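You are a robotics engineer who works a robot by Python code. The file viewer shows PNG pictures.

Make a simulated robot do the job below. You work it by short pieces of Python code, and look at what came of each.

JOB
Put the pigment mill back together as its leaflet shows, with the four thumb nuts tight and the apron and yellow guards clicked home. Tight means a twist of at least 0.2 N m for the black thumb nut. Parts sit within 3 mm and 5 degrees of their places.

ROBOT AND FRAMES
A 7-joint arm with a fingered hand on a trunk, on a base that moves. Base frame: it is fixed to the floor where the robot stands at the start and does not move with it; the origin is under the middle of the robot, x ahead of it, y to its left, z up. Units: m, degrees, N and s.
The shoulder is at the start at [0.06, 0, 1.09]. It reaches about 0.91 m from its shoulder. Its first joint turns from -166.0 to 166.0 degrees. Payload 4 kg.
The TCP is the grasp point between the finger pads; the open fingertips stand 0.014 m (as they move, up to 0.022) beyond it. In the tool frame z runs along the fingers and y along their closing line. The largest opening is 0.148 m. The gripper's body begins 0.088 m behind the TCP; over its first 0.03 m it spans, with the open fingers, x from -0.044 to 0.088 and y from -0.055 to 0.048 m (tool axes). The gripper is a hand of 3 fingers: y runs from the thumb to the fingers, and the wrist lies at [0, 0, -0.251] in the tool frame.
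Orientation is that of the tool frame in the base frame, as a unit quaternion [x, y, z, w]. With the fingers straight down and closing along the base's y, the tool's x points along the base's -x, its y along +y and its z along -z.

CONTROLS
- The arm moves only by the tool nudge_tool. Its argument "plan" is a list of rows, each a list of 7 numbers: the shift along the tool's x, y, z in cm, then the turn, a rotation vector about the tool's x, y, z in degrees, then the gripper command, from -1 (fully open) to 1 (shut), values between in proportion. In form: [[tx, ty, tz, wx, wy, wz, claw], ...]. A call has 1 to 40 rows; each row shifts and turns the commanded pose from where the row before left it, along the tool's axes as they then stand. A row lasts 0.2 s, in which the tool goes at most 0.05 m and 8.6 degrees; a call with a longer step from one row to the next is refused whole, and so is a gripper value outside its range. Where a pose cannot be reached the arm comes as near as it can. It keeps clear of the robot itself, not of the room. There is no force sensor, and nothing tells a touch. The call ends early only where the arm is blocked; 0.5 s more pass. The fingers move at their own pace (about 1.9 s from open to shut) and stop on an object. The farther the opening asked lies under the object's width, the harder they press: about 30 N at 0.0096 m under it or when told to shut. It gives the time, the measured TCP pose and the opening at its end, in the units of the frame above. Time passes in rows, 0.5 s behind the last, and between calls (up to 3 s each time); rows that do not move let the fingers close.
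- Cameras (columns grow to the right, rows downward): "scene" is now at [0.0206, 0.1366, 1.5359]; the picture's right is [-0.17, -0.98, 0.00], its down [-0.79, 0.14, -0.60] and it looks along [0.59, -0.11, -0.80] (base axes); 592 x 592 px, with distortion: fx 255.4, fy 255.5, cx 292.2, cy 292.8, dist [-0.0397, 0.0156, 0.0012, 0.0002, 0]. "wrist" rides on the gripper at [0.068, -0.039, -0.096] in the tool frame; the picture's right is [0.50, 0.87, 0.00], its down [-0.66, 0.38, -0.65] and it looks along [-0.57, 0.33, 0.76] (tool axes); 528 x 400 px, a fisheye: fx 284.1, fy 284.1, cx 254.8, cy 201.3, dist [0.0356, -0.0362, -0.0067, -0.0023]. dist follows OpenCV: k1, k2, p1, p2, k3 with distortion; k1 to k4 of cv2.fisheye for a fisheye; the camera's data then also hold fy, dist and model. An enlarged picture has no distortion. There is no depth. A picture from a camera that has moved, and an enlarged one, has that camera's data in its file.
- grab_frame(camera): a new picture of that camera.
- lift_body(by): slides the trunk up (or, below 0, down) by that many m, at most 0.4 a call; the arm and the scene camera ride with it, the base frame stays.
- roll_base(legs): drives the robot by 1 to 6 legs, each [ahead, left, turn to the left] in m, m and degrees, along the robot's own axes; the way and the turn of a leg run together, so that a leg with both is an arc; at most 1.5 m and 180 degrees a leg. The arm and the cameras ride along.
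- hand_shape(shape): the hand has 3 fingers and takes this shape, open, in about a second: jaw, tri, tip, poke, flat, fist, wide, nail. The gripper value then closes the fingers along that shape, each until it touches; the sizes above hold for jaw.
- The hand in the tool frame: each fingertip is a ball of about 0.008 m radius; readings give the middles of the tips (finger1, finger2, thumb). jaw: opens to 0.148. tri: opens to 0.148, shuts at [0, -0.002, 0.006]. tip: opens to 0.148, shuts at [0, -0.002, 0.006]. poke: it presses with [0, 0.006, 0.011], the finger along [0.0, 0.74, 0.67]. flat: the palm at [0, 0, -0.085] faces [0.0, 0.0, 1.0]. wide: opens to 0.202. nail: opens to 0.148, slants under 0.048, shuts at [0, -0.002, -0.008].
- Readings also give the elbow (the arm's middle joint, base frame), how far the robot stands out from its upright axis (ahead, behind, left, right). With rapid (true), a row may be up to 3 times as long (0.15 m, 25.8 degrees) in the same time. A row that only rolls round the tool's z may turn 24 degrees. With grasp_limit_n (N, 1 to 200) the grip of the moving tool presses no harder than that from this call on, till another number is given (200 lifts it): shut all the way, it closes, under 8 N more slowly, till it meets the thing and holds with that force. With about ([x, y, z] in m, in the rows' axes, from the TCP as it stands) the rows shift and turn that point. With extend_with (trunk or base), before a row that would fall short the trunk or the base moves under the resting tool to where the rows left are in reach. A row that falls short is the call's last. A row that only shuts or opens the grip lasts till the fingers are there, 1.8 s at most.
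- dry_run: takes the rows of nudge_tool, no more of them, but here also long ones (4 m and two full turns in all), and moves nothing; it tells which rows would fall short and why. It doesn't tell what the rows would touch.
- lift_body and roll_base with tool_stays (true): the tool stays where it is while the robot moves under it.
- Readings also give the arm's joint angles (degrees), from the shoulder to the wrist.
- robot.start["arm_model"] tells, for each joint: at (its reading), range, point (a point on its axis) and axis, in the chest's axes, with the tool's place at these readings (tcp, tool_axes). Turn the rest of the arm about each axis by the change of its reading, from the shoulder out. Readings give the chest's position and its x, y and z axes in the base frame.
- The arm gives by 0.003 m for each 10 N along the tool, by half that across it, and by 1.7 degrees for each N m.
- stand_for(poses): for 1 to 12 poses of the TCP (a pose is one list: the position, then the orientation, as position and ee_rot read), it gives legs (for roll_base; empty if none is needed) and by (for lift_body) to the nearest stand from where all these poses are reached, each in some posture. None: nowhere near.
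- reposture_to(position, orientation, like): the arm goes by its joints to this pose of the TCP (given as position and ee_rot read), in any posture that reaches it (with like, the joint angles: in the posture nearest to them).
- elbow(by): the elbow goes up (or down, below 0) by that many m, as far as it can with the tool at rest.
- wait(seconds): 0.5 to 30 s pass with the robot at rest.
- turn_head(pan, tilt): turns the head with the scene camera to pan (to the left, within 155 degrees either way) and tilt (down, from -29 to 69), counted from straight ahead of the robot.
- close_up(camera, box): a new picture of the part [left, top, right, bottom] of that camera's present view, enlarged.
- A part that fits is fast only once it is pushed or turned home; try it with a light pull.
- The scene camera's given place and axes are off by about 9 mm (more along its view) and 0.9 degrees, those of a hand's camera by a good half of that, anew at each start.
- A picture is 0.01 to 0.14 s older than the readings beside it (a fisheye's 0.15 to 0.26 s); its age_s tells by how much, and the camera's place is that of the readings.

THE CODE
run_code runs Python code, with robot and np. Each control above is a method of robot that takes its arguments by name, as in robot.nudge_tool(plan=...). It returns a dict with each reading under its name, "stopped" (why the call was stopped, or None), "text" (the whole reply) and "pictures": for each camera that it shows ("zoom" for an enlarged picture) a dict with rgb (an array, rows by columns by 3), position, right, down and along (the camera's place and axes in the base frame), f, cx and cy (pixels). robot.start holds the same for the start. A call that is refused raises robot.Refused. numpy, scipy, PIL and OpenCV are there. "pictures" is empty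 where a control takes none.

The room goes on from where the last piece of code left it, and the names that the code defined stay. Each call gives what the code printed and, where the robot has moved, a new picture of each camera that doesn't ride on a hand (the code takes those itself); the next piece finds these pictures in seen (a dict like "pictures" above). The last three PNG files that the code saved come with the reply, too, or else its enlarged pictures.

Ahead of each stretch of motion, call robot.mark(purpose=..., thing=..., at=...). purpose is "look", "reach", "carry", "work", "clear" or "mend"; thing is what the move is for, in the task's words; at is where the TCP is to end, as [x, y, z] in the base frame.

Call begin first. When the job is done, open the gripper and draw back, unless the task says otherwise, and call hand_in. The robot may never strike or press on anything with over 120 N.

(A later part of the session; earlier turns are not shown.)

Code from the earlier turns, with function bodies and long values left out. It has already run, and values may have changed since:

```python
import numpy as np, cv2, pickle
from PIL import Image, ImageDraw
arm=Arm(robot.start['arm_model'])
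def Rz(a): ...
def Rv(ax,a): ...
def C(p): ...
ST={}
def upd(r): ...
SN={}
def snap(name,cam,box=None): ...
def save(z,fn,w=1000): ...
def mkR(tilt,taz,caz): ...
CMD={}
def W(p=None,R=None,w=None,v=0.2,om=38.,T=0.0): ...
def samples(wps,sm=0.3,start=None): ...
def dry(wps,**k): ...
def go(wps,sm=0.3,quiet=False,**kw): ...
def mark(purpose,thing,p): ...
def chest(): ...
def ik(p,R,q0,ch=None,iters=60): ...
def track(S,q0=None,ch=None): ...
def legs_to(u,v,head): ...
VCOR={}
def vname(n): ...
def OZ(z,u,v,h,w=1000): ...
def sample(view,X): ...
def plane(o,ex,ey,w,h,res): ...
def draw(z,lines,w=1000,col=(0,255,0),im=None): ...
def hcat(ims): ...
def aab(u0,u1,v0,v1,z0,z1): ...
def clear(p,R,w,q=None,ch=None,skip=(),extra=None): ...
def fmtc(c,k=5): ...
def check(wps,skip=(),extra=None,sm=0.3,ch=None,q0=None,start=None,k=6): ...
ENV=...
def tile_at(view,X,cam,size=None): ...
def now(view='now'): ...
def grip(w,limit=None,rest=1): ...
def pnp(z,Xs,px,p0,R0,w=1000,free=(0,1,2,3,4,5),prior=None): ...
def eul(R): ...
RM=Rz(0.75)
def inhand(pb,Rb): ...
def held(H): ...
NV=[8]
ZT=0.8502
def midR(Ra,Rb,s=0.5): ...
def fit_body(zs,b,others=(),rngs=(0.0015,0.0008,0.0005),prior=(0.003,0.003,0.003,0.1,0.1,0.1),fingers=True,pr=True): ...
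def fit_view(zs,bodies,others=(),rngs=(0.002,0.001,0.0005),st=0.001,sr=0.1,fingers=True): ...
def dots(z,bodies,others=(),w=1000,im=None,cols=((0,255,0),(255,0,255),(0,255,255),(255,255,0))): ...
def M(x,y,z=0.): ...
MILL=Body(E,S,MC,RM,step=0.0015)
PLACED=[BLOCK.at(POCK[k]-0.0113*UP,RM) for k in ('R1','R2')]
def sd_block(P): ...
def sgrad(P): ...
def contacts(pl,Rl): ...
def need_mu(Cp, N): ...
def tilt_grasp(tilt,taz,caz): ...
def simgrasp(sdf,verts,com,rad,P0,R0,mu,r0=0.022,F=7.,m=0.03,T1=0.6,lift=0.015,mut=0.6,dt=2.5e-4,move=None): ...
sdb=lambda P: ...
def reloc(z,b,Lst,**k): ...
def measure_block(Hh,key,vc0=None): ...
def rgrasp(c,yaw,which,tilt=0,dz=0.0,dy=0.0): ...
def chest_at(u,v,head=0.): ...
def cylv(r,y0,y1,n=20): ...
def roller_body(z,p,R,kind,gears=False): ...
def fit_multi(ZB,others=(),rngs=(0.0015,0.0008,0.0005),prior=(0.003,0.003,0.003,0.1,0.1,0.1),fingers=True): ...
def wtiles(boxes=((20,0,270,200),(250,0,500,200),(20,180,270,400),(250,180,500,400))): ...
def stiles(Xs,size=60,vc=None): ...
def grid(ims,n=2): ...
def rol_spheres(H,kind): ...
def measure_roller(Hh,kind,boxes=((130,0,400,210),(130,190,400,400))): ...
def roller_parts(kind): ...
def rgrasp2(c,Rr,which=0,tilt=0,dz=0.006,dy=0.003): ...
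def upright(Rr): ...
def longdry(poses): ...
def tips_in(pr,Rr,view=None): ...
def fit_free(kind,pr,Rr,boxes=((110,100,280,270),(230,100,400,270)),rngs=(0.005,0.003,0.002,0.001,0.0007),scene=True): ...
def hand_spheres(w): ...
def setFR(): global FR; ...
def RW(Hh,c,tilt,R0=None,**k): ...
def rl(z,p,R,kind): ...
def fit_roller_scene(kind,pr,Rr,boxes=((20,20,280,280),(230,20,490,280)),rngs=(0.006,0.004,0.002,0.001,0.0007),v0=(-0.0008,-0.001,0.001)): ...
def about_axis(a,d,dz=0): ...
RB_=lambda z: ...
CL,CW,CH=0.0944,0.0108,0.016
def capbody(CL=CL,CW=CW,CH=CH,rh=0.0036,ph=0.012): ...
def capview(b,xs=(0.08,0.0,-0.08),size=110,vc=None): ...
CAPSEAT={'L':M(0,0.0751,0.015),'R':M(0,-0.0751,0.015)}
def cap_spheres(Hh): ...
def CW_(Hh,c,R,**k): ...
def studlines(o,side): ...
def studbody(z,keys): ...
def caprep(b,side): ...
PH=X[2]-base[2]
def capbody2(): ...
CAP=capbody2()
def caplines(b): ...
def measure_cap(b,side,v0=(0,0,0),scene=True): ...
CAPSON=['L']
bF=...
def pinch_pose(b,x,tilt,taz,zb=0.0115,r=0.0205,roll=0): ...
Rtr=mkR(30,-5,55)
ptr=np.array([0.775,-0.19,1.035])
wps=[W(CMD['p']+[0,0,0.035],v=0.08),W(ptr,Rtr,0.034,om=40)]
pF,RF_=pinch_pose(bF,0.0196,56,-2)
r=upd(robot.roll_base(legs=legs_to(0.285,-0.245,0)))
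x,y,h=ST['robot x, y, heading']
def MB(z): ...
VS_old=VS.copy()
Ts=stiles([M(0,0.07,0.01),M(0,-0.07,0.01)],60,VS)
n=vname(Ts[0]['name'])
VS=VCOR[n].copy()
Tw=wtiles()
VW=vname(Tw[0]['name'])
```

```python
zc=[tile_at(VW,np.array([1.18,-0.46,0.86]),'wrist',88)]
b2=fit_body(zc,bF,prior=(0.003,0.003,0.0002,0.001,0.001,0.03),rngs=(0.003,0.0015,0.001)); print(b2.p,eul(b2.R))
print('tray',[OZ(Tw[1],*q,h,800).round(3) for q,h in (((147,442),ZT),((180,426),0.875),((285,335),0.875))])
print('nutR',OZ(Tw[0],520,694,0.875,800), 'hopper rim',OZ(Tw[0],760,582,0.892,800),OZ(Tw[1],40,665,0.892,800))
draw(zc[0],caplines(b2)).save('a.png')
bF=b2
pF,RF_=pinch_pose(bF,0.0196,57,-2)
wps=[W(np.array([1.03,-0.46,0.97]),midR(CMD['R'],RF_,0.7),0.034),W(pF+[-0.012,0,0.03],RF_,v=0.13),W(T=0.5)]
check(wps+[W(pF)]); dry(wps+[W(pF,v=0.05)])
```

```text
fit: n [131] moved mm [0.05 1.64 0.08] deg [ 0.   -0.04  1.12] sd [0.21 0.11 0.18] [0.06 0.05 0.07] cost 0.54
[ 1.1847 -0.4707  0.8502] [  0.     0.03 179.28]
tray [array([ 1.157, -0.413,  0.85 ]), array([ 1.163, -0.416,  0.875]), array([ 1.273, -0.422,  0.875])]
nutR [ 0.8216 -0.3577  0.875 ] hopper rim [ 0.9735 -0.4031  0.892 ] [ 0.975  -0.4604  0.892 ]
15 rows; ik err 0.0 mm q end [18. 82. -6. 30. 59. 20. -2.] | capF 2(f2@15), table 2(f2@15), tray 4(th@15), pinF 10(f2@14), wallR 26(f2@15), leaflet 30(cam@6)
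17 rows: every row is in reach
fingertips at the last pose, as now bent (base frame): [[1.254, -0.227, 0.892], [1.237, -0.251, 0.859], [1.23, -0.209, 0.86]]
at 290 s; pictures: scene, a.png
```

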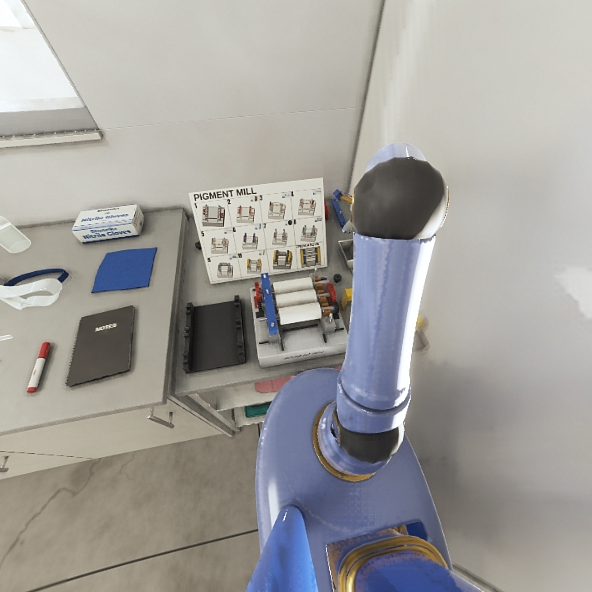

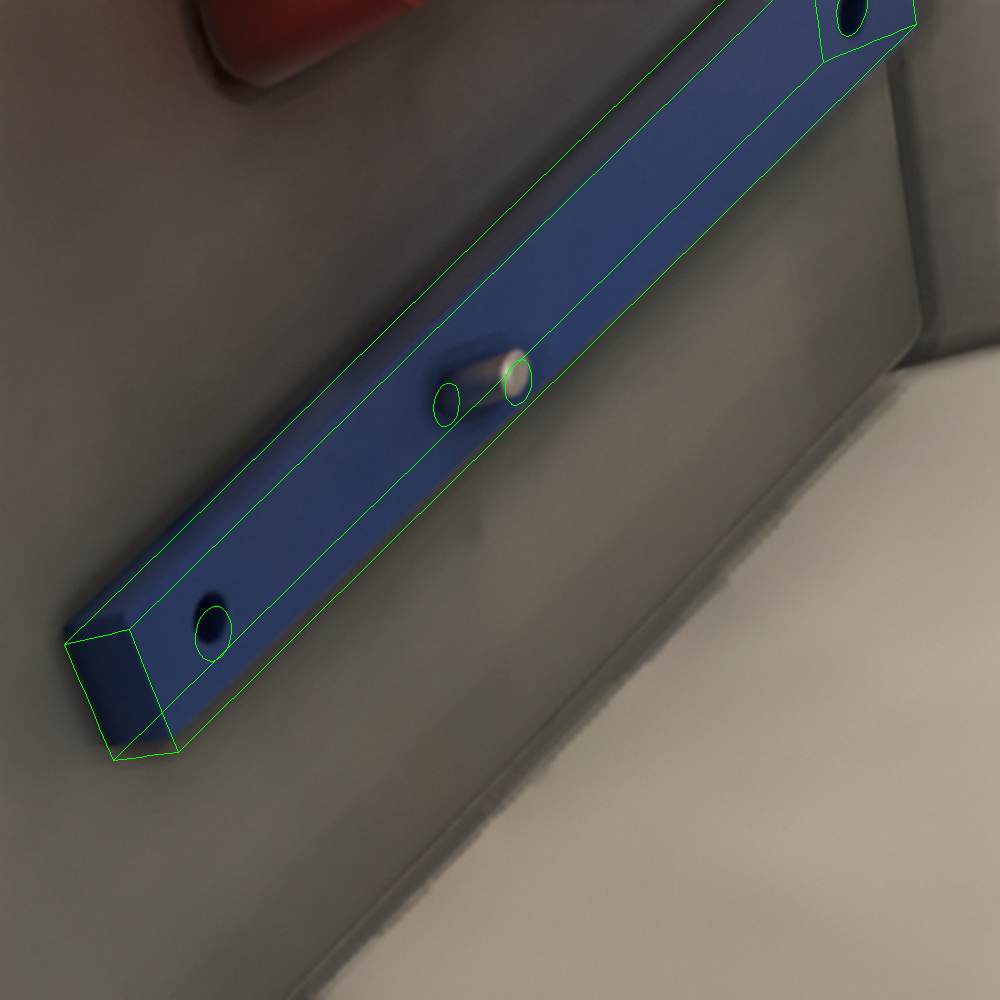

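```python
bF=CAP.at([1.1848,-0.4698,ZT],Rz(178.2)); ENV['tray']=aab(1.153,1.28,-0.421,-0.165,0.85,0.88)
pF,RF_=pinch_pose(bF,0.0196,57,-2)
go([W(np.array([1.03,-0.46,0.97]),midR(CMD['R'],RF_,0.7),0.035),W(pF+[-0.012,0,0.03],RF_,v=0.12),W(T=0.6)])
zc=capview(bF,xs=(0.07,0.02,-0.06),size=120)
hcat([draw(z,caplines(bF),660) for z in zc]).save('a.png'); save(SN[vname(zc[0]['name'])],'b.png')
```

```text
err mm [-0.2247  0.1086 -0.364 ] deg [0.0765 0.1167 0.2941]
t 293.2 stopped None p [ 1.1535 -0.4691  0.9032] z [ 0.8372 -0.0242 -0.5464] y [ 0.2473 -0.8743  0.4177] w 0.0343 jaw
  q [20.7, 73.3, 2.1, 42.9, 59.1, 16.6, -10.0] elbow [ 0.6532 -0.3647  1.154 ] tips [[0.0217, 0.0133, 0.0055], [-0.0218, 0.0134, 0.006], [0.0003, -0.0253, 0.0072]]
exact-cmd mm [-1.41 -0.58  0.41] deg [0.07 0.1  0.23]
at 293 s; pictures: scene, a.png, b.png
```

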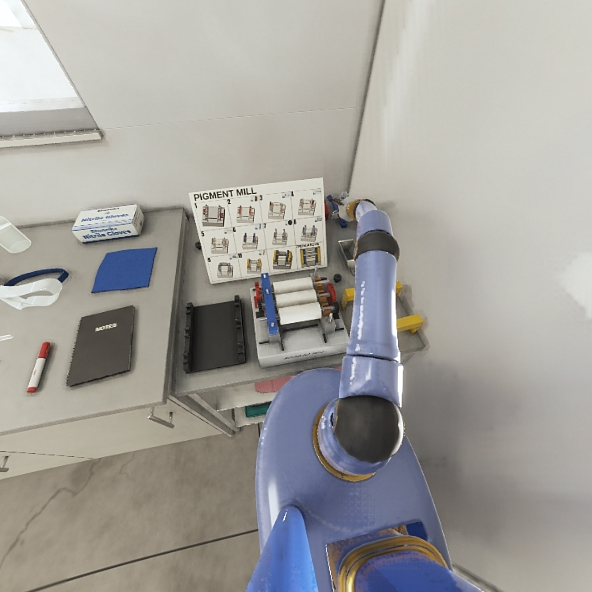

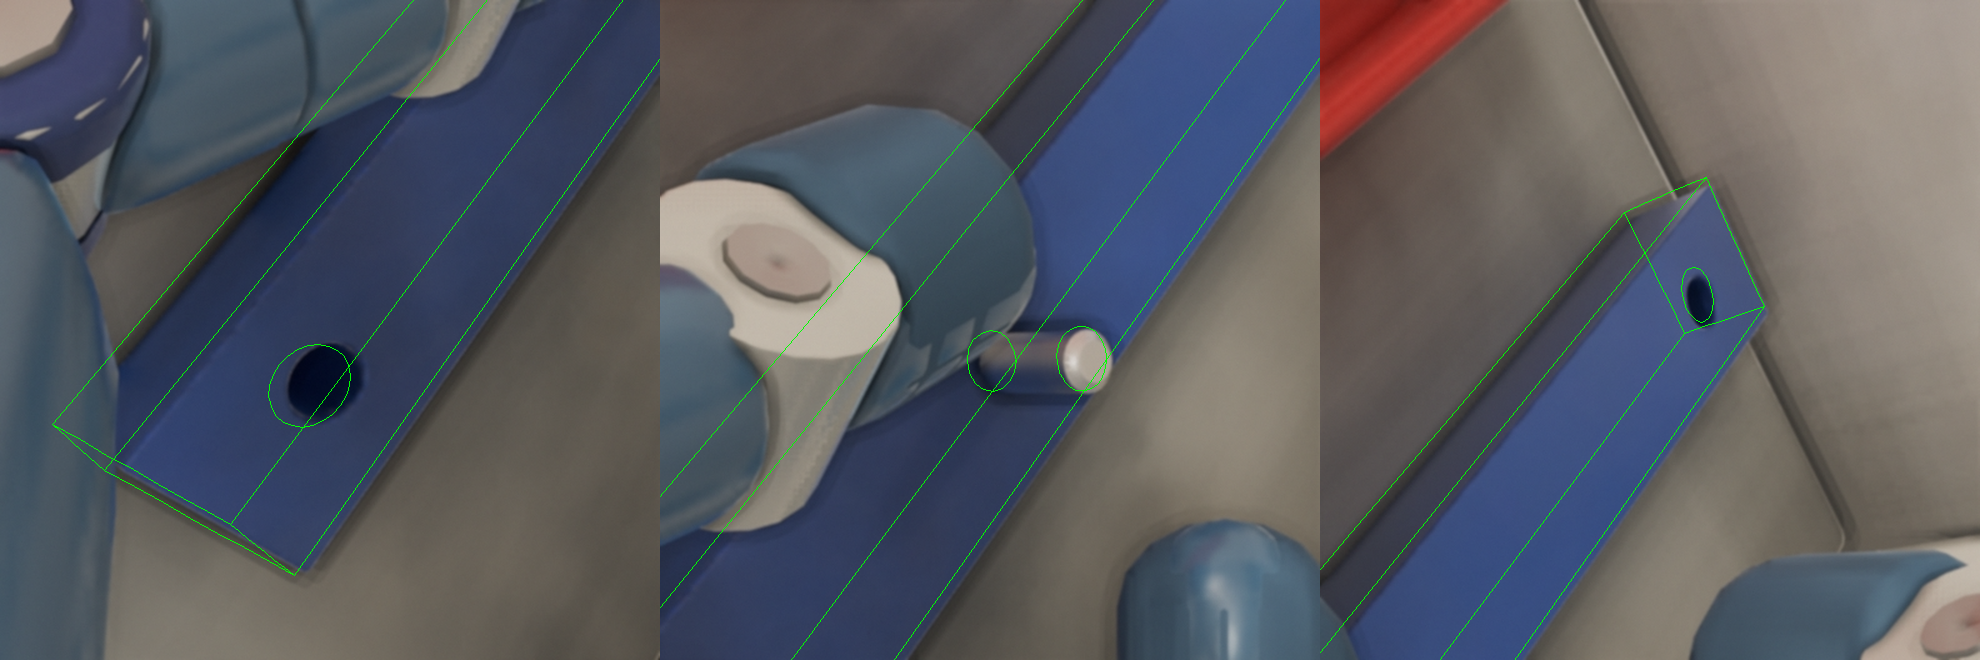

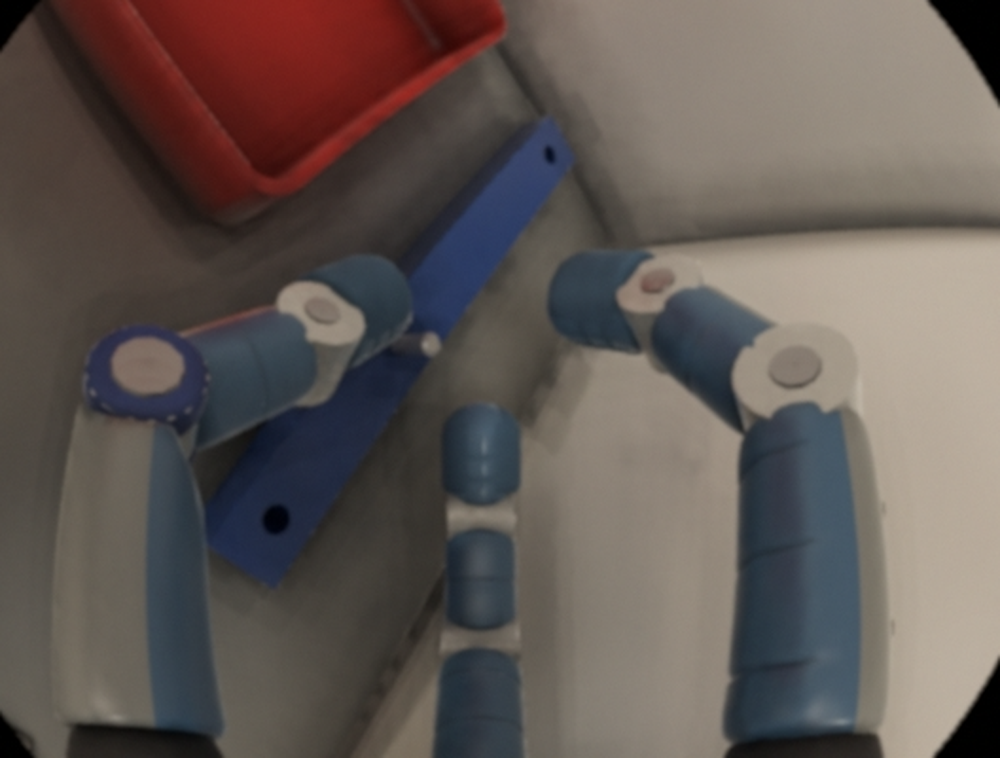

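```python
bF=fit_body(zc,bF,prior=(0.003,0.003,0.003,0.001,0.001,0.03),rngs=(0.002,0.001,0.0006)); print(bF.p,eul(bF.R))
hcat([draw(z,caplines(bF),660) for z in zc]).save('b.png')
pF,RF_=pinch_pose(bF,0.0205,57,-2,zb=0.0112); print(pF)
if abs(bF.p[2]-ZT)<0.003:
    go([W(pF+[-0.003,0,0.012],RF_,v=0.05),W(pF,v=0.03),W(T=0.4)],quiet=True)
    zc=capview(bF,xs=(0.07,0.02,-0.06),size=120)
    b2=fit_body(zc,bF,prior=(0.003,0.003,0.003,0.001,0.001,0.03),rngs=(0.002,0.001,0.0006))
    print(((CMD['p']+np.array(ST['fingertips'])@CMD['R'].T-b2.p)@b2.R*1000).round(1).tolist())
    hcat([draw(z,caplines(b2),660) for z in zc]).save('a.png')
```

```text
fit: n [54, 64, 99] moved mm [ 0.57 -1.25 -0.23] deg [-0.   -0.01 -0.  ] sd [0.06 0.06 0.09] [0.06 0.04 0.03] cost 0.43
[ 1.1854 -0.4711  0.85  ] [  0.     0.01 178.2 ]
[ 1.1654 -0.4704  0.873 ]
err mm [-1.8761 -0.6046  1.6702] deg [0.0765 0.1167 0.2941]
exact-cmd mm [-1.2   0.2   0.83] deg [ 0.09 -0.01  0.2 ]
fit: n [56, 61, 91] moved mm [ 0.42  0.39 -0.41] deg [ 0.   -0.05 -0.01] sd [0.04 0.05 0.07] [0.06 0.04 0.04] cost 0.47
[[1.9, 1.1, 41.8], [22.0, 22.9, 10.0], [21.0, -21.7, 9.2]]
at 295 s; pictures: scene, b.png, a.png
```

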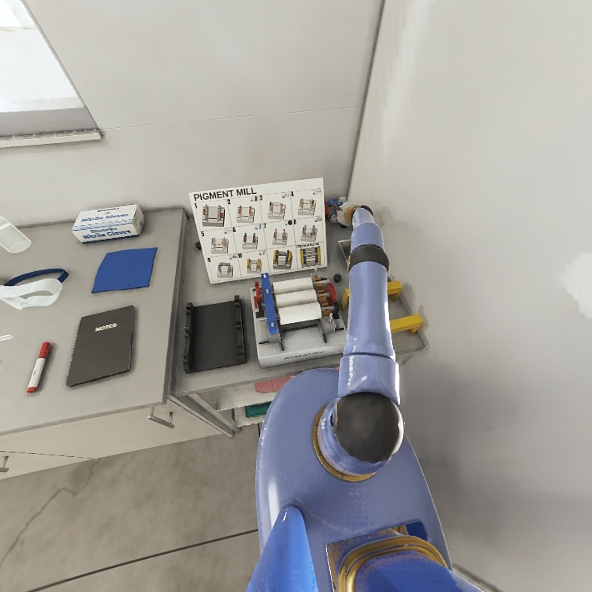

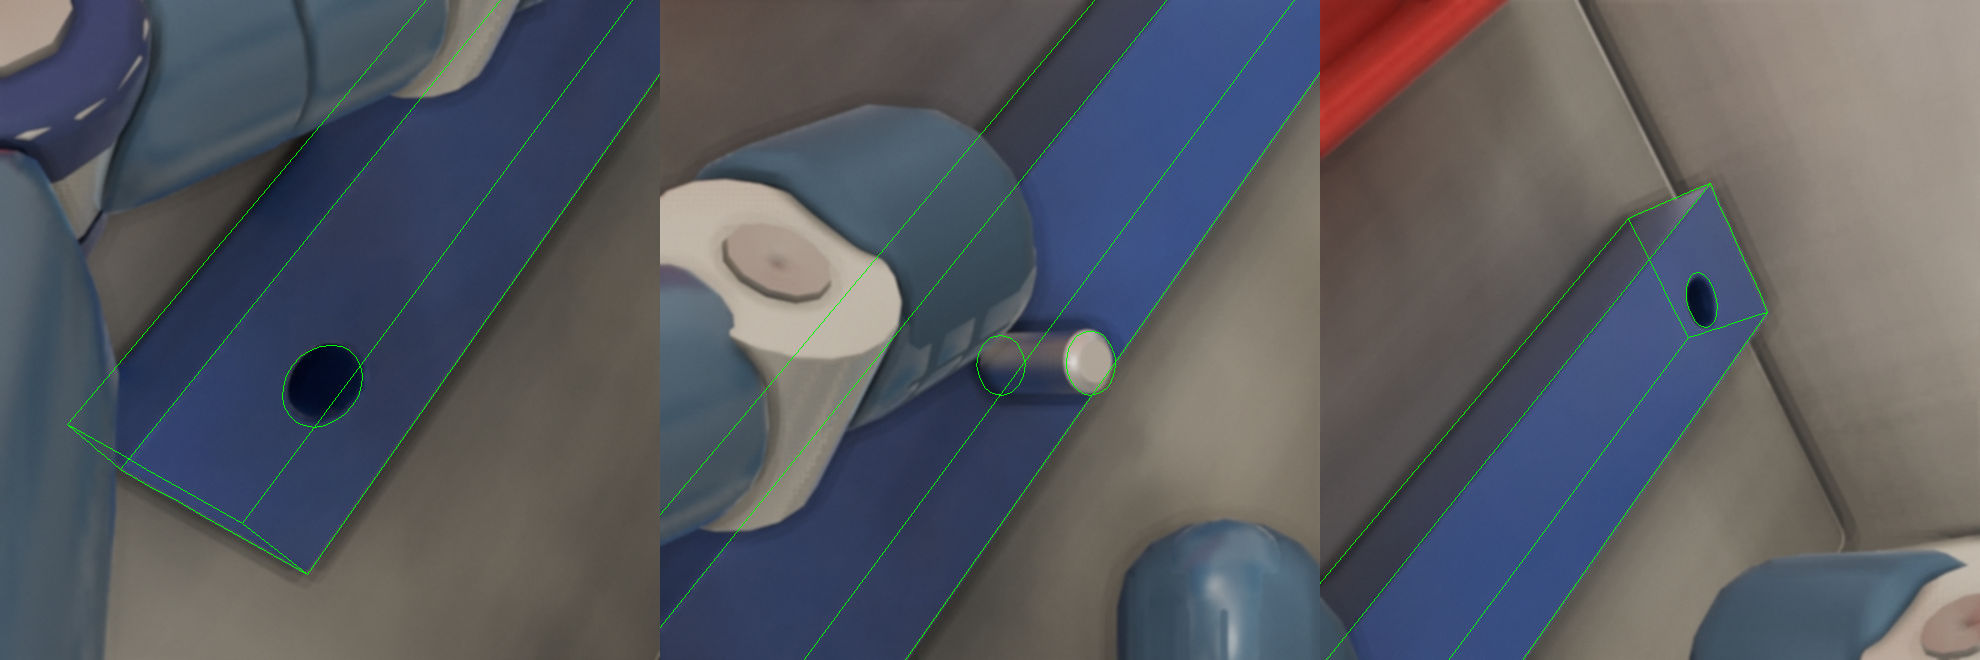

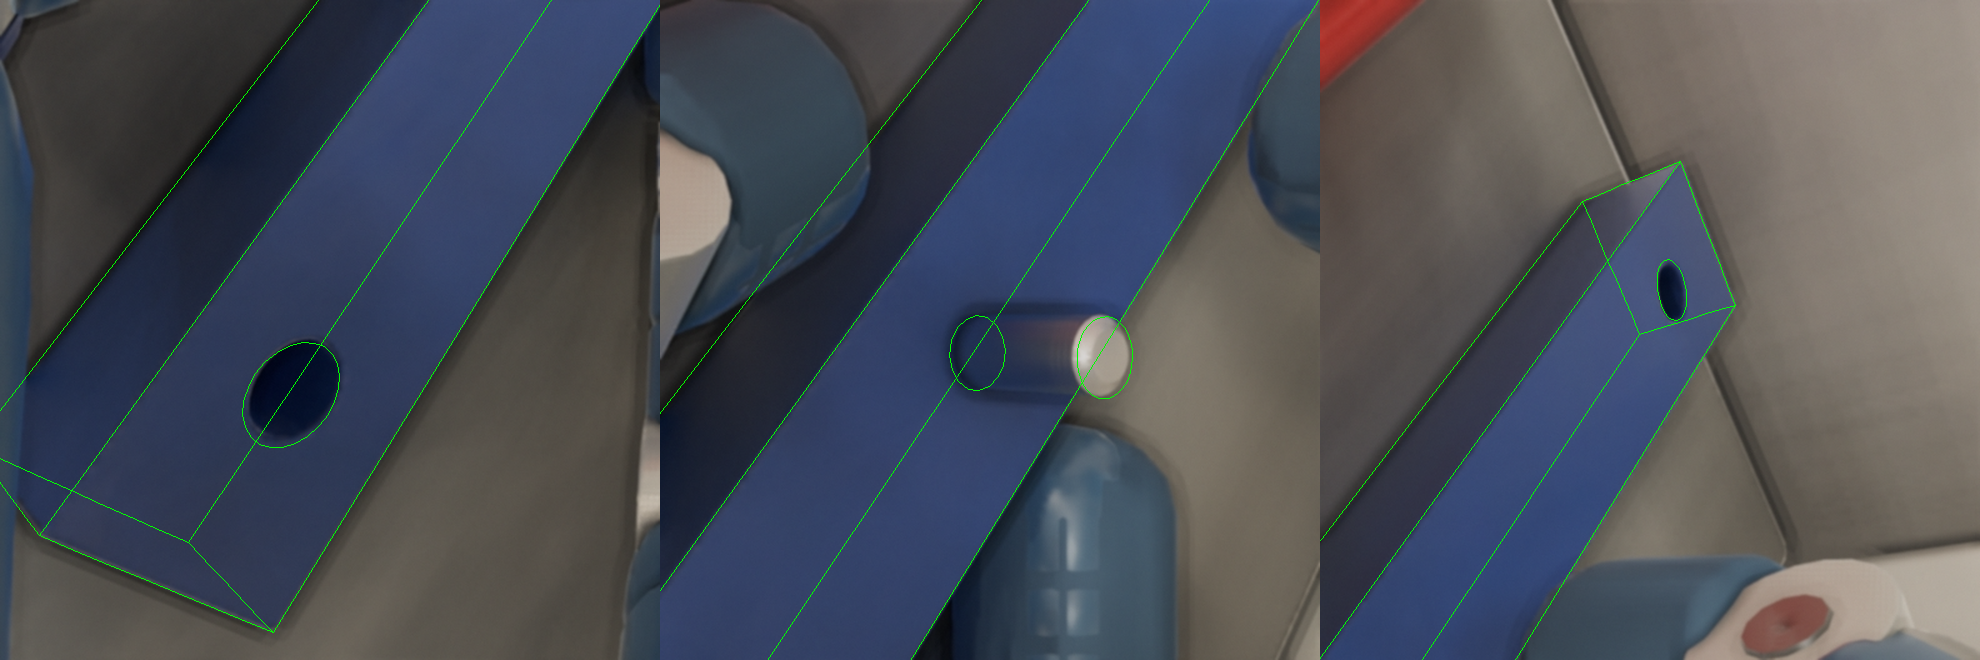

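```python
r=grip(0.008,limit=25,rest=3); print(ST['fingertips'])
def capfit(b,xs=(0.07,0.02,-0.06),size=130,rngs=(0.005,0.003,0.0015,0.0008,0.0005),fn='a.png'):
    zc=capview(b,xs=xs,size=size)
    b=fit_body(zc,b,prior=(0.005,0.005,0.005,0.1,0.1,0.1),rngs=rngs); print(b.p,eul(b.R))
    print('tips in cap',((CMD['p']+np.array(ST['fingertips'])@CMD['R'].T-b.p)@b.R*1000).round(1).tolist())
    hcat([draw(z,caplines(b),660) for z in zc]).save(fn); return b,zc
b2,zc=capfit(b2)
```

```text
t 296.7 width 0.024 r [0.0084 0.0183 0.0165] z [0.0017 0.0043 0.0038] None
[[0.0072, 0.0043, 0.0017], [-0.0134, 0.0125, 0.0043], [0.0006, -0.0165, 0.0038]]
exact-cmd mm [-1.17  0.99 -0.14] deg [0.06 0.2  0.27]
fit: n [57, 47, 93] moved mm [-0.62 -1.1   4.76] deg [-9.11 -1.72  4.25] sd [0.05 0.07 0.08] [0.19 0.07 0.04] cost 0.44
[ 1.1852 -0.4718  0.8543] [   9.12    1.72 -177.41]
tips in cap [[12.9, 2.4, 25.2], [20.0, 17.1, 9.9], [19.2, -14.9, 13.3]]
at 297 s; pictures: scene, a.png
```

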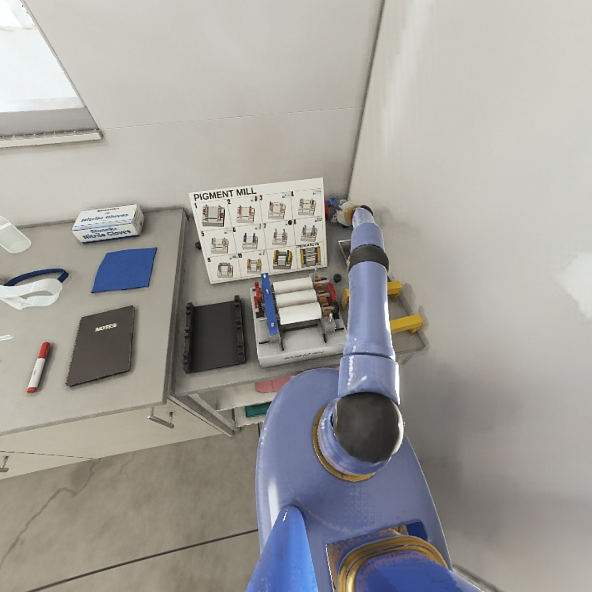

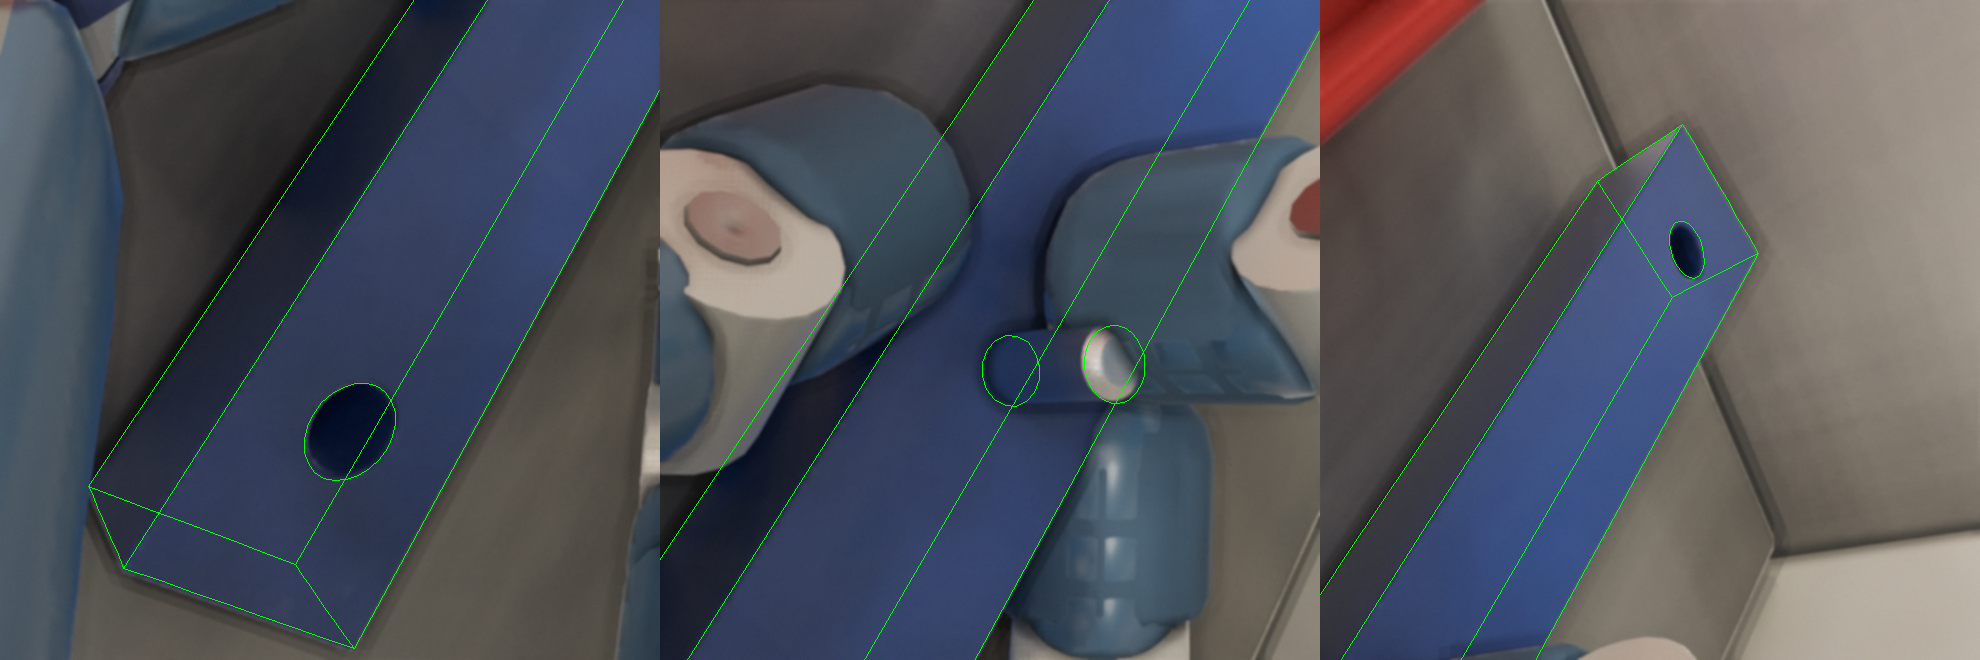

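```python
Hc=inhand(b2.p,b2.R)
mark('carry','second blue cap',[0.665,0.0586,0.88])
go([W(CMD['p']+[-0.015,0,0.02],v=0.03),W(T=0.7)],quiet=True); print(ST['fingertips'],ST['width'])
b2,zc=capfit(CAP.at(*held(Hc)))
```

```text
err mm [-1.5618  0.4443 -0.3298] deg [0.0765 0.1167 0.2941]
[[0.0042, 0.0033, -0.0007], [-0.0148, 0.0099, 0.0036], [-0.0004, -0.0175, 0.0039]] 0.0237
exact-cmd mm [-1.48 -0.36 -0.41] deg [0.1  0.12 0.23]
fit: n [12, 40, 19] moved mm [ 0.21 -3.38 -4.05] deg [-0.21 -2.3  -0.17] sd [0.07 0.14 0.11] [0.29 0.08 0.07] cost 0.4
[ 1.1704 -0.4751  0.8703] [   9.43    4.01 -177.56]
tips in cap [[15.5, 0.1, 29.1], [21.2, 12.7, 13.8], [19.3, -18.0, 17.6]]
at 299 s; pictures: scene, a.png
```

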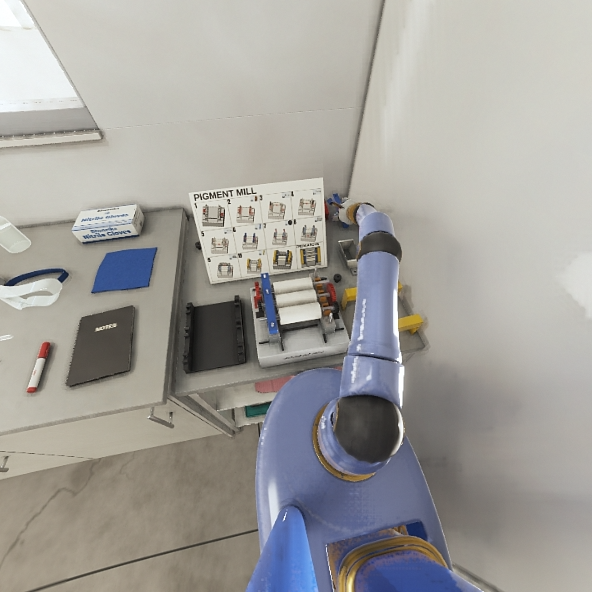

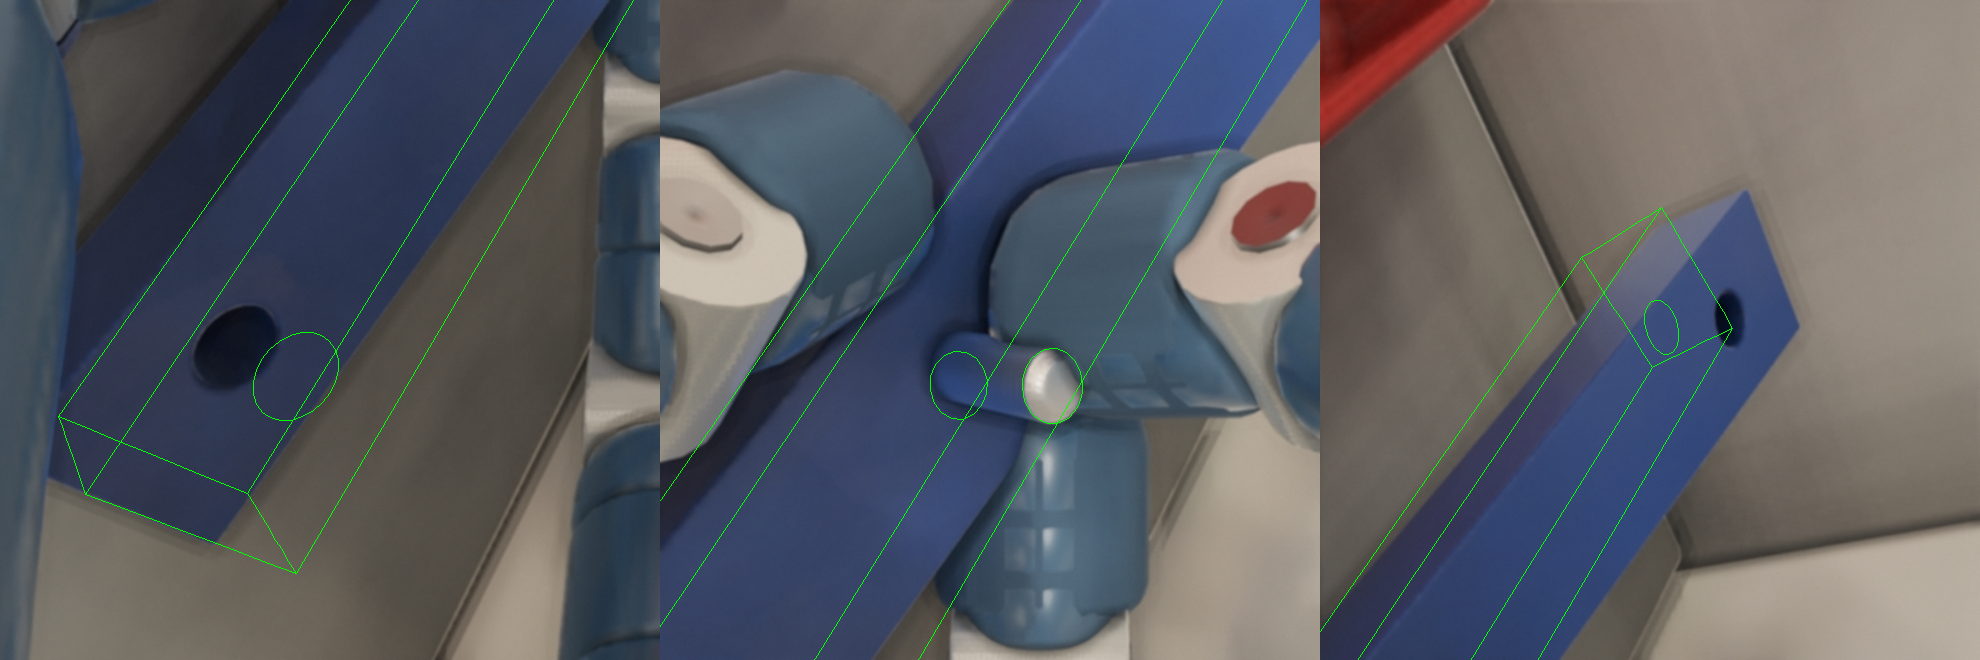

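```python
p_,R_=pnp([zc[0]]*2+[zc[1]]+[zc[2]]*3,[(CL,CW,CH),(0.08,0,CH),(0.0226,0,CH+PH),(-CL,-CW,CH),(-CL,CW,CH),(-0.08,0,CH)],[(217,545),(236,348),(1053-660,386),(1746-1320,190),(1799-1320,327),(1729-1320,318)],b2.p,b2.R,w=660)
b2,zc=capfit(CAP.at(p_,R_),rngs=(0.002,0.001,0.0006))
```

```text
pnp res mm [0.11 0.08 0.14 0.18 0.09 0.07]
exact-cmd mm [-1.48 -0.36 -0.41] deg [0.1  0.12 0.23]
fit: n [49, 52, 92] moved mm [0.02 0.09 0.05] deg [ 0.08 -0.04  0.07] sd [0.05 0.08 0.08] [0.19 0.05 0.05] cost 0.45
[ 1.1705 -0.471   0.8749] [  3.76   8.37 179.73]
tips in cap [[14.3, 2.0, 25.3], [20.2, 16.2, 11.7], [19.9, -14.7, 12.4]]
at 299 s; pictures: a.png
```

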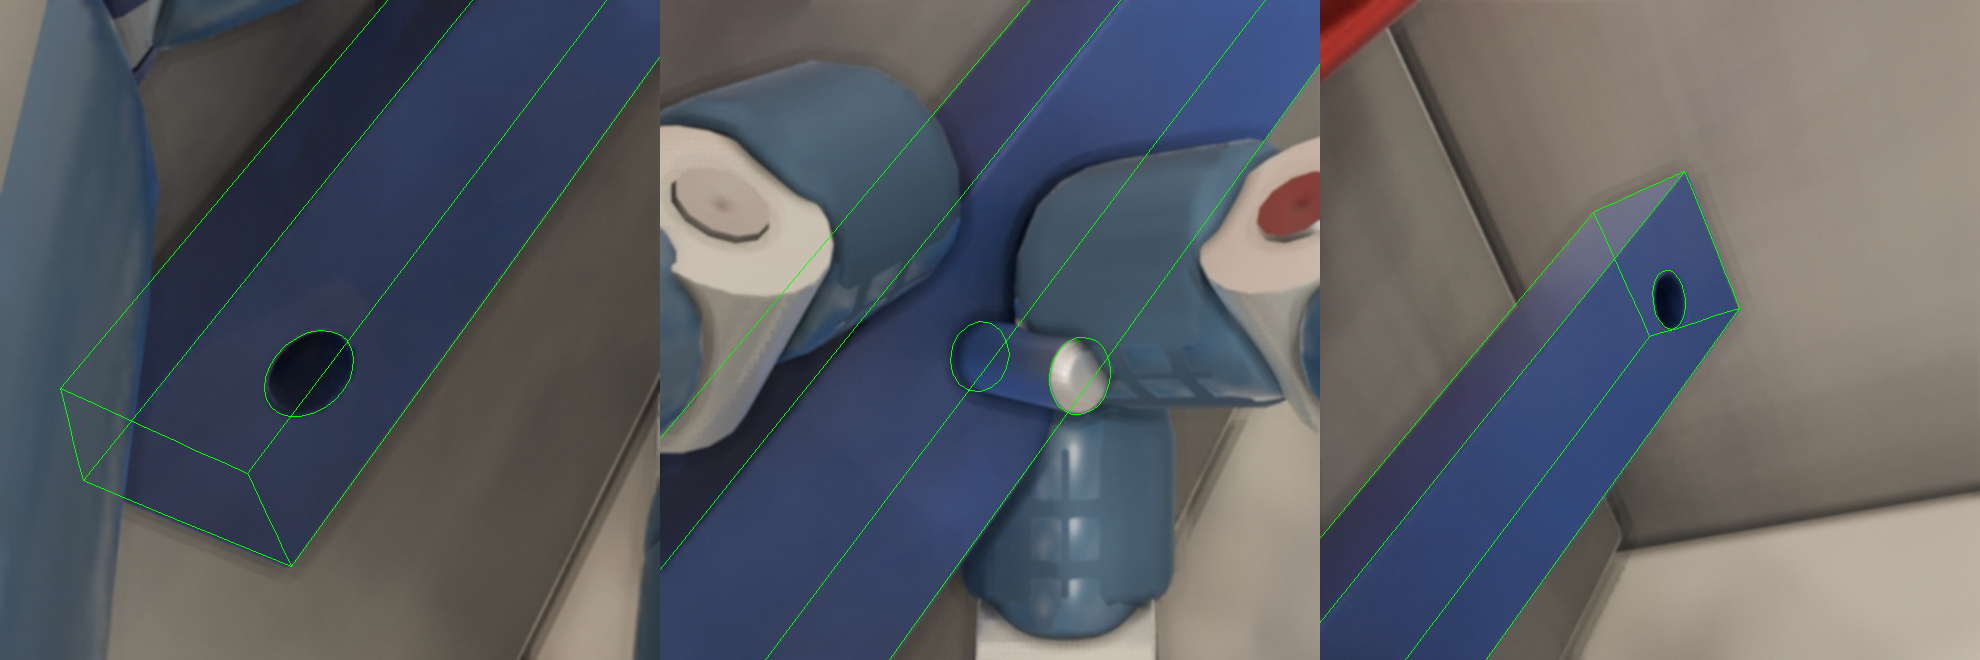

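```python
Hc=inhand(b2.p,b2.R); setFR()
for k in ('capF','pinF'): ENV.pop(k,None)
NV[0]+=1; Ts=stiles([[0.683,0.06,0.86]],90,VS); z=Ts[0]
L=[np.array([[0.575,v,h],[0.791,v,h]]) for v,h in ((0.1275,0.855),(-0.0103,0.855))]
draw(z,L).save('a.png')
wps=[CW_(Hc,[1.07,-0.465,0.945],Rz(179)@Rv([0,1,0],6),v=0.14),CW_(Hc,[0.875,-0.42,1.03],Rz(180),v=0.16),CW_(Hc,[0.85,-0.25,1.045],Rz(184),v=0.16),CW_(Hc,[0.76,0.0,1.035],Rz(184),v=0.17),CW_(Hc,[0.70,0.0586,0.95],Rz(181),v=0.15),CW_(Hc,[0.695,0.0586,0.885],Rz(180.8),v=0.1),W(T=0.5)]
CMD['w']=0.008
check(wps,extra=cap_spheres(Hc),k=8); dry(wps)
S=samples(wps); print(np.array([q for q,e in track(S)]).round(0)[::3])
```

```text
36 rows; ik err 0.0 mm q end [ 62. -53. 115. 133. 158.   2. -21.] | table 11(held@0), tray 22(th@0), rack-1 23(f2@34), rack1 26(th@34), wallB 28(held@0), leaflet 32(held@14), wallR 34(f2@0), pinL 36(held@22)
36 rows: every row is in reach
fingertips at the last pose, as now bent (base frame): [[0.656, 0.191, 0.91], [0.653, 0.176, 0.897], [0.647, 0.207, 0.898]]
[[ 22.  74.   4.  43.  59.  15. -13.]
 [ 32.  61.  19.  66.  64.   8. -28.]
 [ 45.  48.  32.  87.  67.   4. -34.]
 [ 58.  35.  41. 105.  68.   3. -35.]
 [ 65.  18.  43. 119.  70.  11. -31.]
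 [ 68.   9.  54. 128.  86.   8. -39.]
 [ 62.   0.  60. 133. 108.   5. -48.]
 [ 62. -12.  74. 137. 129.   3. -52.]
 [ 57. -20.  86. 135. 138.  -4. -43.]
 [ 58. -31.  99. 133. 146.  -7. -34.]
 [ 59. -44. 109. 133. 154.  -5. -25.]
 [ 62. -53. 115. 133. 158.   2. -21.]
 [ 62. -53. 115. 133. 158.   2. -21.]]
at 299 s; pictures: scene, a.png
```

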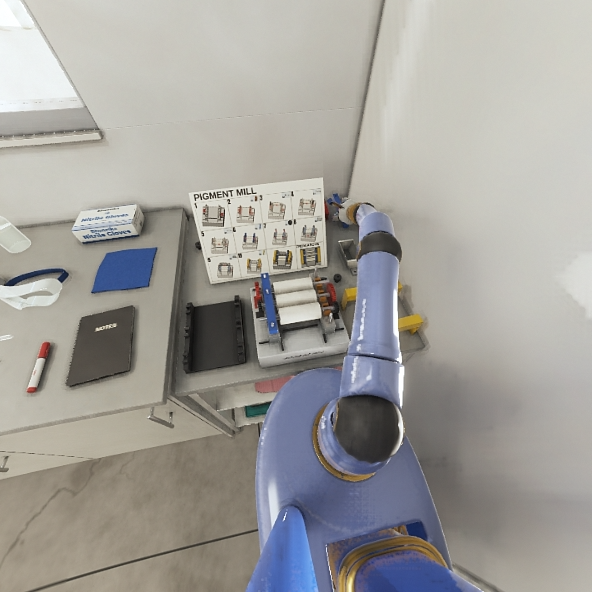

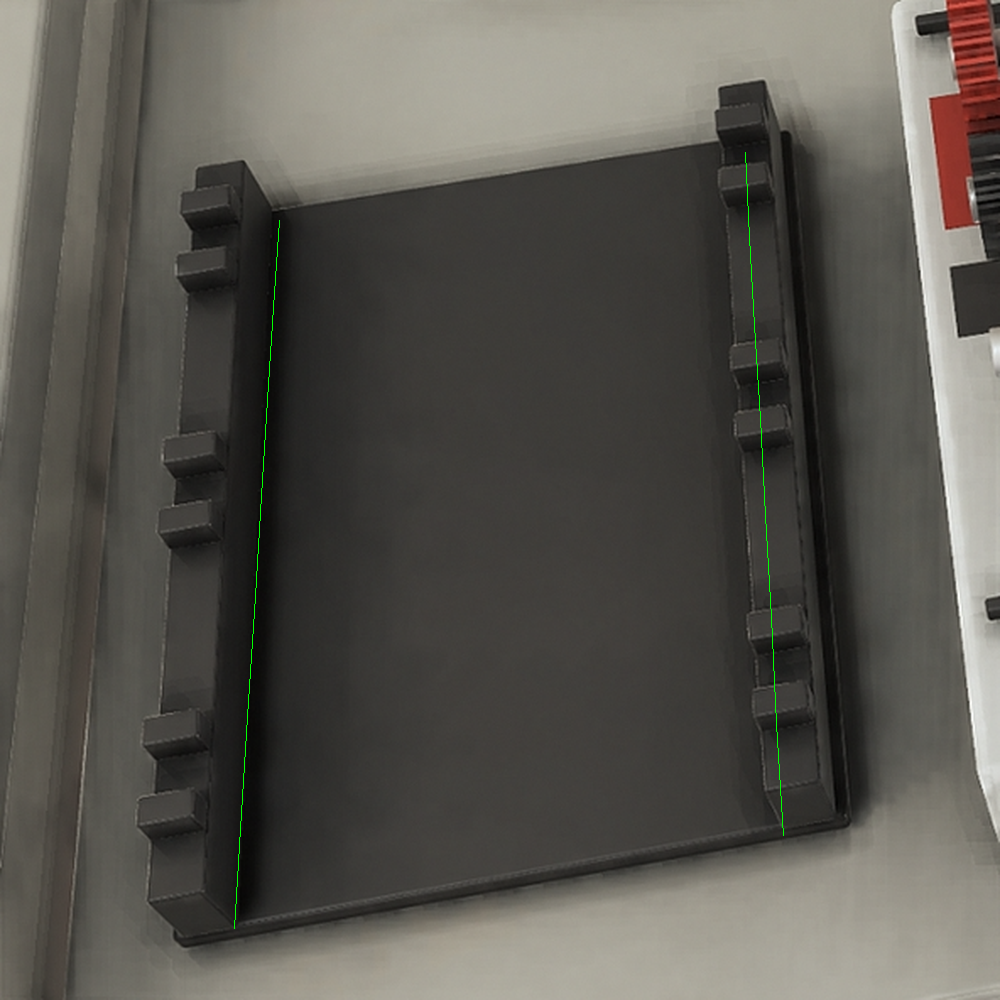

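```python
def armstats(wps,start=None,q0=None,ch=None):
    S=samples(wps,start=start); T=track(S,q0,ch); Q=np.array([q for q,e in T]); cp,cR=chest() if ch is None else ch
    el=np.array([cp+cR@arm.fk(q,True)[2][3] for q in Q])
    return dict(n=len(S)-1,err=max(e for q,e in T),elv=el[:,1].min(),elz=el[:,2].min(),q2=Q[:,1].min(),q4=Q[:,3].max(),rate=np.abs(np.diff(Q,axis=0)).max(),travel=np.abs(np.diff(Q,axis=0)).sum(),qend=Q[-1].round(0),el=el[-1].round(2))
def Rcap(yaw,pitch): return Rz(yaw)@Rv([0,1,0],pitch)
res=[]
for y1 in (172,180):
  for pt in (0,-12,-22):
    for y2 in (165,180,195):
      for y3 in (185,200):
        wps=[CW_(Hc,[1.07,-0.465,0.95],Rcap((y1+180)/2,3),v=0.14),CW_(Hc,[0.875,-0.41,1.04],Rcap(min(y1,y2),pt),v=0.16),CW_(Hc,[0.85,-0.25,1.06],Rcap(y2,pt),v=0.16),CW_(Hc,[0.77,0.0,1.05],Rcap(y3,pt),v=0.17),CW_(Hc,[0.70,0.0586,0.95],Rcap(186,pt/2),v=0.15),CW_(Hc,[0.695,0.0586,0.885],Rcap(184,0),v=0.1)]
        a=armstats(wps); res.append(((y1,pt,y2,y3),a))
for k,a in sorted(res,key=lambda x:x[1]['travel'])[:12]: print(k,{kk:(round(v,3) if np.ndim(v)==0 else v) for kk,v in a.items()})
```

```text
(180, 0, 195, 200) {'n': 34, 'err': np.float64(0.0), 'elv': np.float64(-0.383), 'elz': np.float64(1.146), 'q2': np.float64(-56.874), 'q4': np.float64(136.911), 'rate': np.float64(14.479), 'travel': np.float64(604.588), 'qend': array([ 60., -57., 112., 135., 137.,   9.,  -1.]), 'el': array([0.23, 0.02, 1.26])}
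(172, 0, 195, 200) {'n': 34, 'err': np.float64(0.0), 'elv': np.float64(-0.382), 'elz': np.float64(1.146), 'q2': np.float64(-57.465), 'q4': np.float64(136.909), 'rate': np.float64(10.123), 'travel': np.float64(617.62), 'qend': array([ 60., -57., 111., 135., 135.,   9.,   2.]), 'el': array([0.22, 0.02, 1.26])}
(172, 0, 180, 185) {'n': 34, 'err': np.float64(0.0), 'elv': np.float64(-0.382), 'elz': np.float64(1.146), 'q2': np.float64(-64.712), 'q4': np.float64(135.392), 'rate': np.float64(11.195), 'travel': np.float64(639.71), 'qend': array([ 57., -65., 107., 135., 116.,  16.,  24.]), 'el': array([0.2 , 0.03, 1.22])}
(172, 0, 165, 185) {'n': 34, 'err': np.float64(0.0), 'elv': np.float64(-0.382), 'elz': np.float64(1.146), 'q2': np.float64(-3.031), 'q4': np.float64(135.389), 'rate': np.float64(9.174), 'travel': np.float64(658.632), 'qend': array([-15.,  42.,  53., 135.,  68., -70.,  30.]), 'el': array([ 0.57, -0.15,  1.32])}
(180, 0, 165, 185) {'n': 34, 'err': np.float64(0.0), 'elv': np.float64(-0.383), 'elz': np.float64(1.146), 'q2': np.float64(-3.622), 'q4': np.float64(135.39), 'rate': np.float64(8.722), 'travel': np.float64(671.974), 'qend': array([-14.,  43.,  55., 135.,  68., -71.,  30.]), 'el': array([ 0.57, -0.15,  1.32])}
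(172, 0, 195, 185) {'n': 34, 'err': np.float64(0.0), 'elv': np.float64(-0.382), 'elz': np.float64(1.146), 'q2': np.float64(-65.161), 'q4': np.float64(135.527), 'rate': np.float64(14.333), 'travel': np.float64(685.261), 'qend': array([ 57., -65., 106., 135., 116.,  16.,  24.]), 'el': array([0.2 , 0.03, 1.22])}
(180, 0, 195, 185) {'n': 34, 'err': np.float64(0.0), 'elv': np.float64(-0.383), 'elz': np.float64(1.146), 'q2': np.float64(-6.462), 'q4': np.float64(135.538), 'rate': np.float64(12.679), 'travel': np.float64(687.166), 'qend': array([-15.,  42.,  53., 135.,  68., -70.,  30.]), 'el': array([ 0.57, -0.15,  1.32])}
(172, 0, 165, 200) {'n': 34, 'err': np.float64(0.0), 'elv': np.float64(-0.382), 'elz': np.float64(1.146), 'q2': np.float64(-6.134), 'q4': np.float64(136.908), 'rate': np.float64(15.102), 'travel': np.float64(689.469), 'qend': array([-14.,  43.,  55., 135.,  68., -72.,  30.]), 'el': array([ 0.57, -0.15,  1.32])}
(172, 0, 180, 200) {'n': 34, 'err': np.float64(0.0), 'elv': np.float64(-0.382), 'elz': np.float64(1.146), 'q2': np.float64(-37.141), 'q4': np.float64(136.918), 'rate': np.float64(16.397), 'travel': np.float64(695.829), 'qend': array([ 78., -37., 135., 135.,  67., -19.,  59.]), 'el': array([ 0.32, -0.02,  1.34])}
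(180, 0, 180, 185) {'n': 34, 'err': np.float64(0.0), 'elv': np.float64(-0.383), 'elz': np.float64(1.146), 'q2': np.float64(-43.779), 'q4': np.float64(135.395), 'rate': np.float64(14.791), 'travel': np.float64(718.035), 'qend': array([ 76., -38., 133., 135.,  66., -18.,  61.]), 'el': array([ 0.31, -0.02,  1.34])}
(180, 0, 180, 200) {'n': 34, 'err': np.float64(0.0), 'elv': np.float64(-0.383), 'elz': np.float64(1.146), 'q2': np.float64(-10.977), 'q4': np.float64(136.912), 'rate': np.float64(19.643), 'travel': np.float64(731.07), 'qend': array([-13.,  44.,  56., 135.,  68., -73.,  29.]), 'el': array([ 0.58, -0.16,  1.32])}
(180, 0, 165, 200) {'n': 34, 'err': np.float64(0.0), 'elv': np.float64(-0.383), 'elz': np.float64(1.146), 'q2': np.float64(-7.337), 'q4': np.float64(136.909), 'rate': np.float64(17.166), 'travel': np.float64(746.893), 'qend': array([-13.,  44.,  56., 135.,  68., -73.,  29.]), 'el': array([ 0.58, -0.16,  1.32])}
at 299 s; pictures: none, as the robot has not moved
```

```python
print({k:(ENV[k]['c'],ENV[k]['h']) for k in ('notes','cloth','counter','gloves')})
NV[0]+=1; Ts=stiles([[0.85,0.27,0.9]],160,VS); n=vname(Ts[0]['name'])
res_=0.0005; O=np.array([1.1,0.5,0.9]); im=Image.fromarray(sample(n,plane(O,np.array([0,-1.,0]),np.array([-1.,0,0]),1000,1100,res_))); d=ImageDraw.Draw(im)
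for u in np.arange(0.6,1.1,0.05): y=(1.1-u)/res_; d.line([(0,y),(1000,y)],fill=(0,255,0)); d.text((2,y),'%.2f'%u,fill=(255,0,0))
for v in np.arange(0.05,0.5,0.05): x=(0.5-v)/res_; d.line([(x,0),(x,1100)],fill=(0,255,0)); d.text((x+2,2),'%.2f'%v,fill=(255,0,0))
im.save('a.png')
```

```text
{'notes': (array([0.681 , 0.3625, 0.907 ]), array([0.121 , 0.0875, 0.005 ])), 'cloth': (array([0.9665, 0.3575, 0.9045]), array([0.0985, 0.0975, 0.0025])), 'counter': (array([0.8925, 0.841 , 0.88  ]), array([0.3975, 0.659 , 0.02  ])), 'gloves': (array([1.19 , 0.45 , 0.946]), array([0.06 , 0.11 , 0.044]))}
at 299 s; pictures: a.png
```

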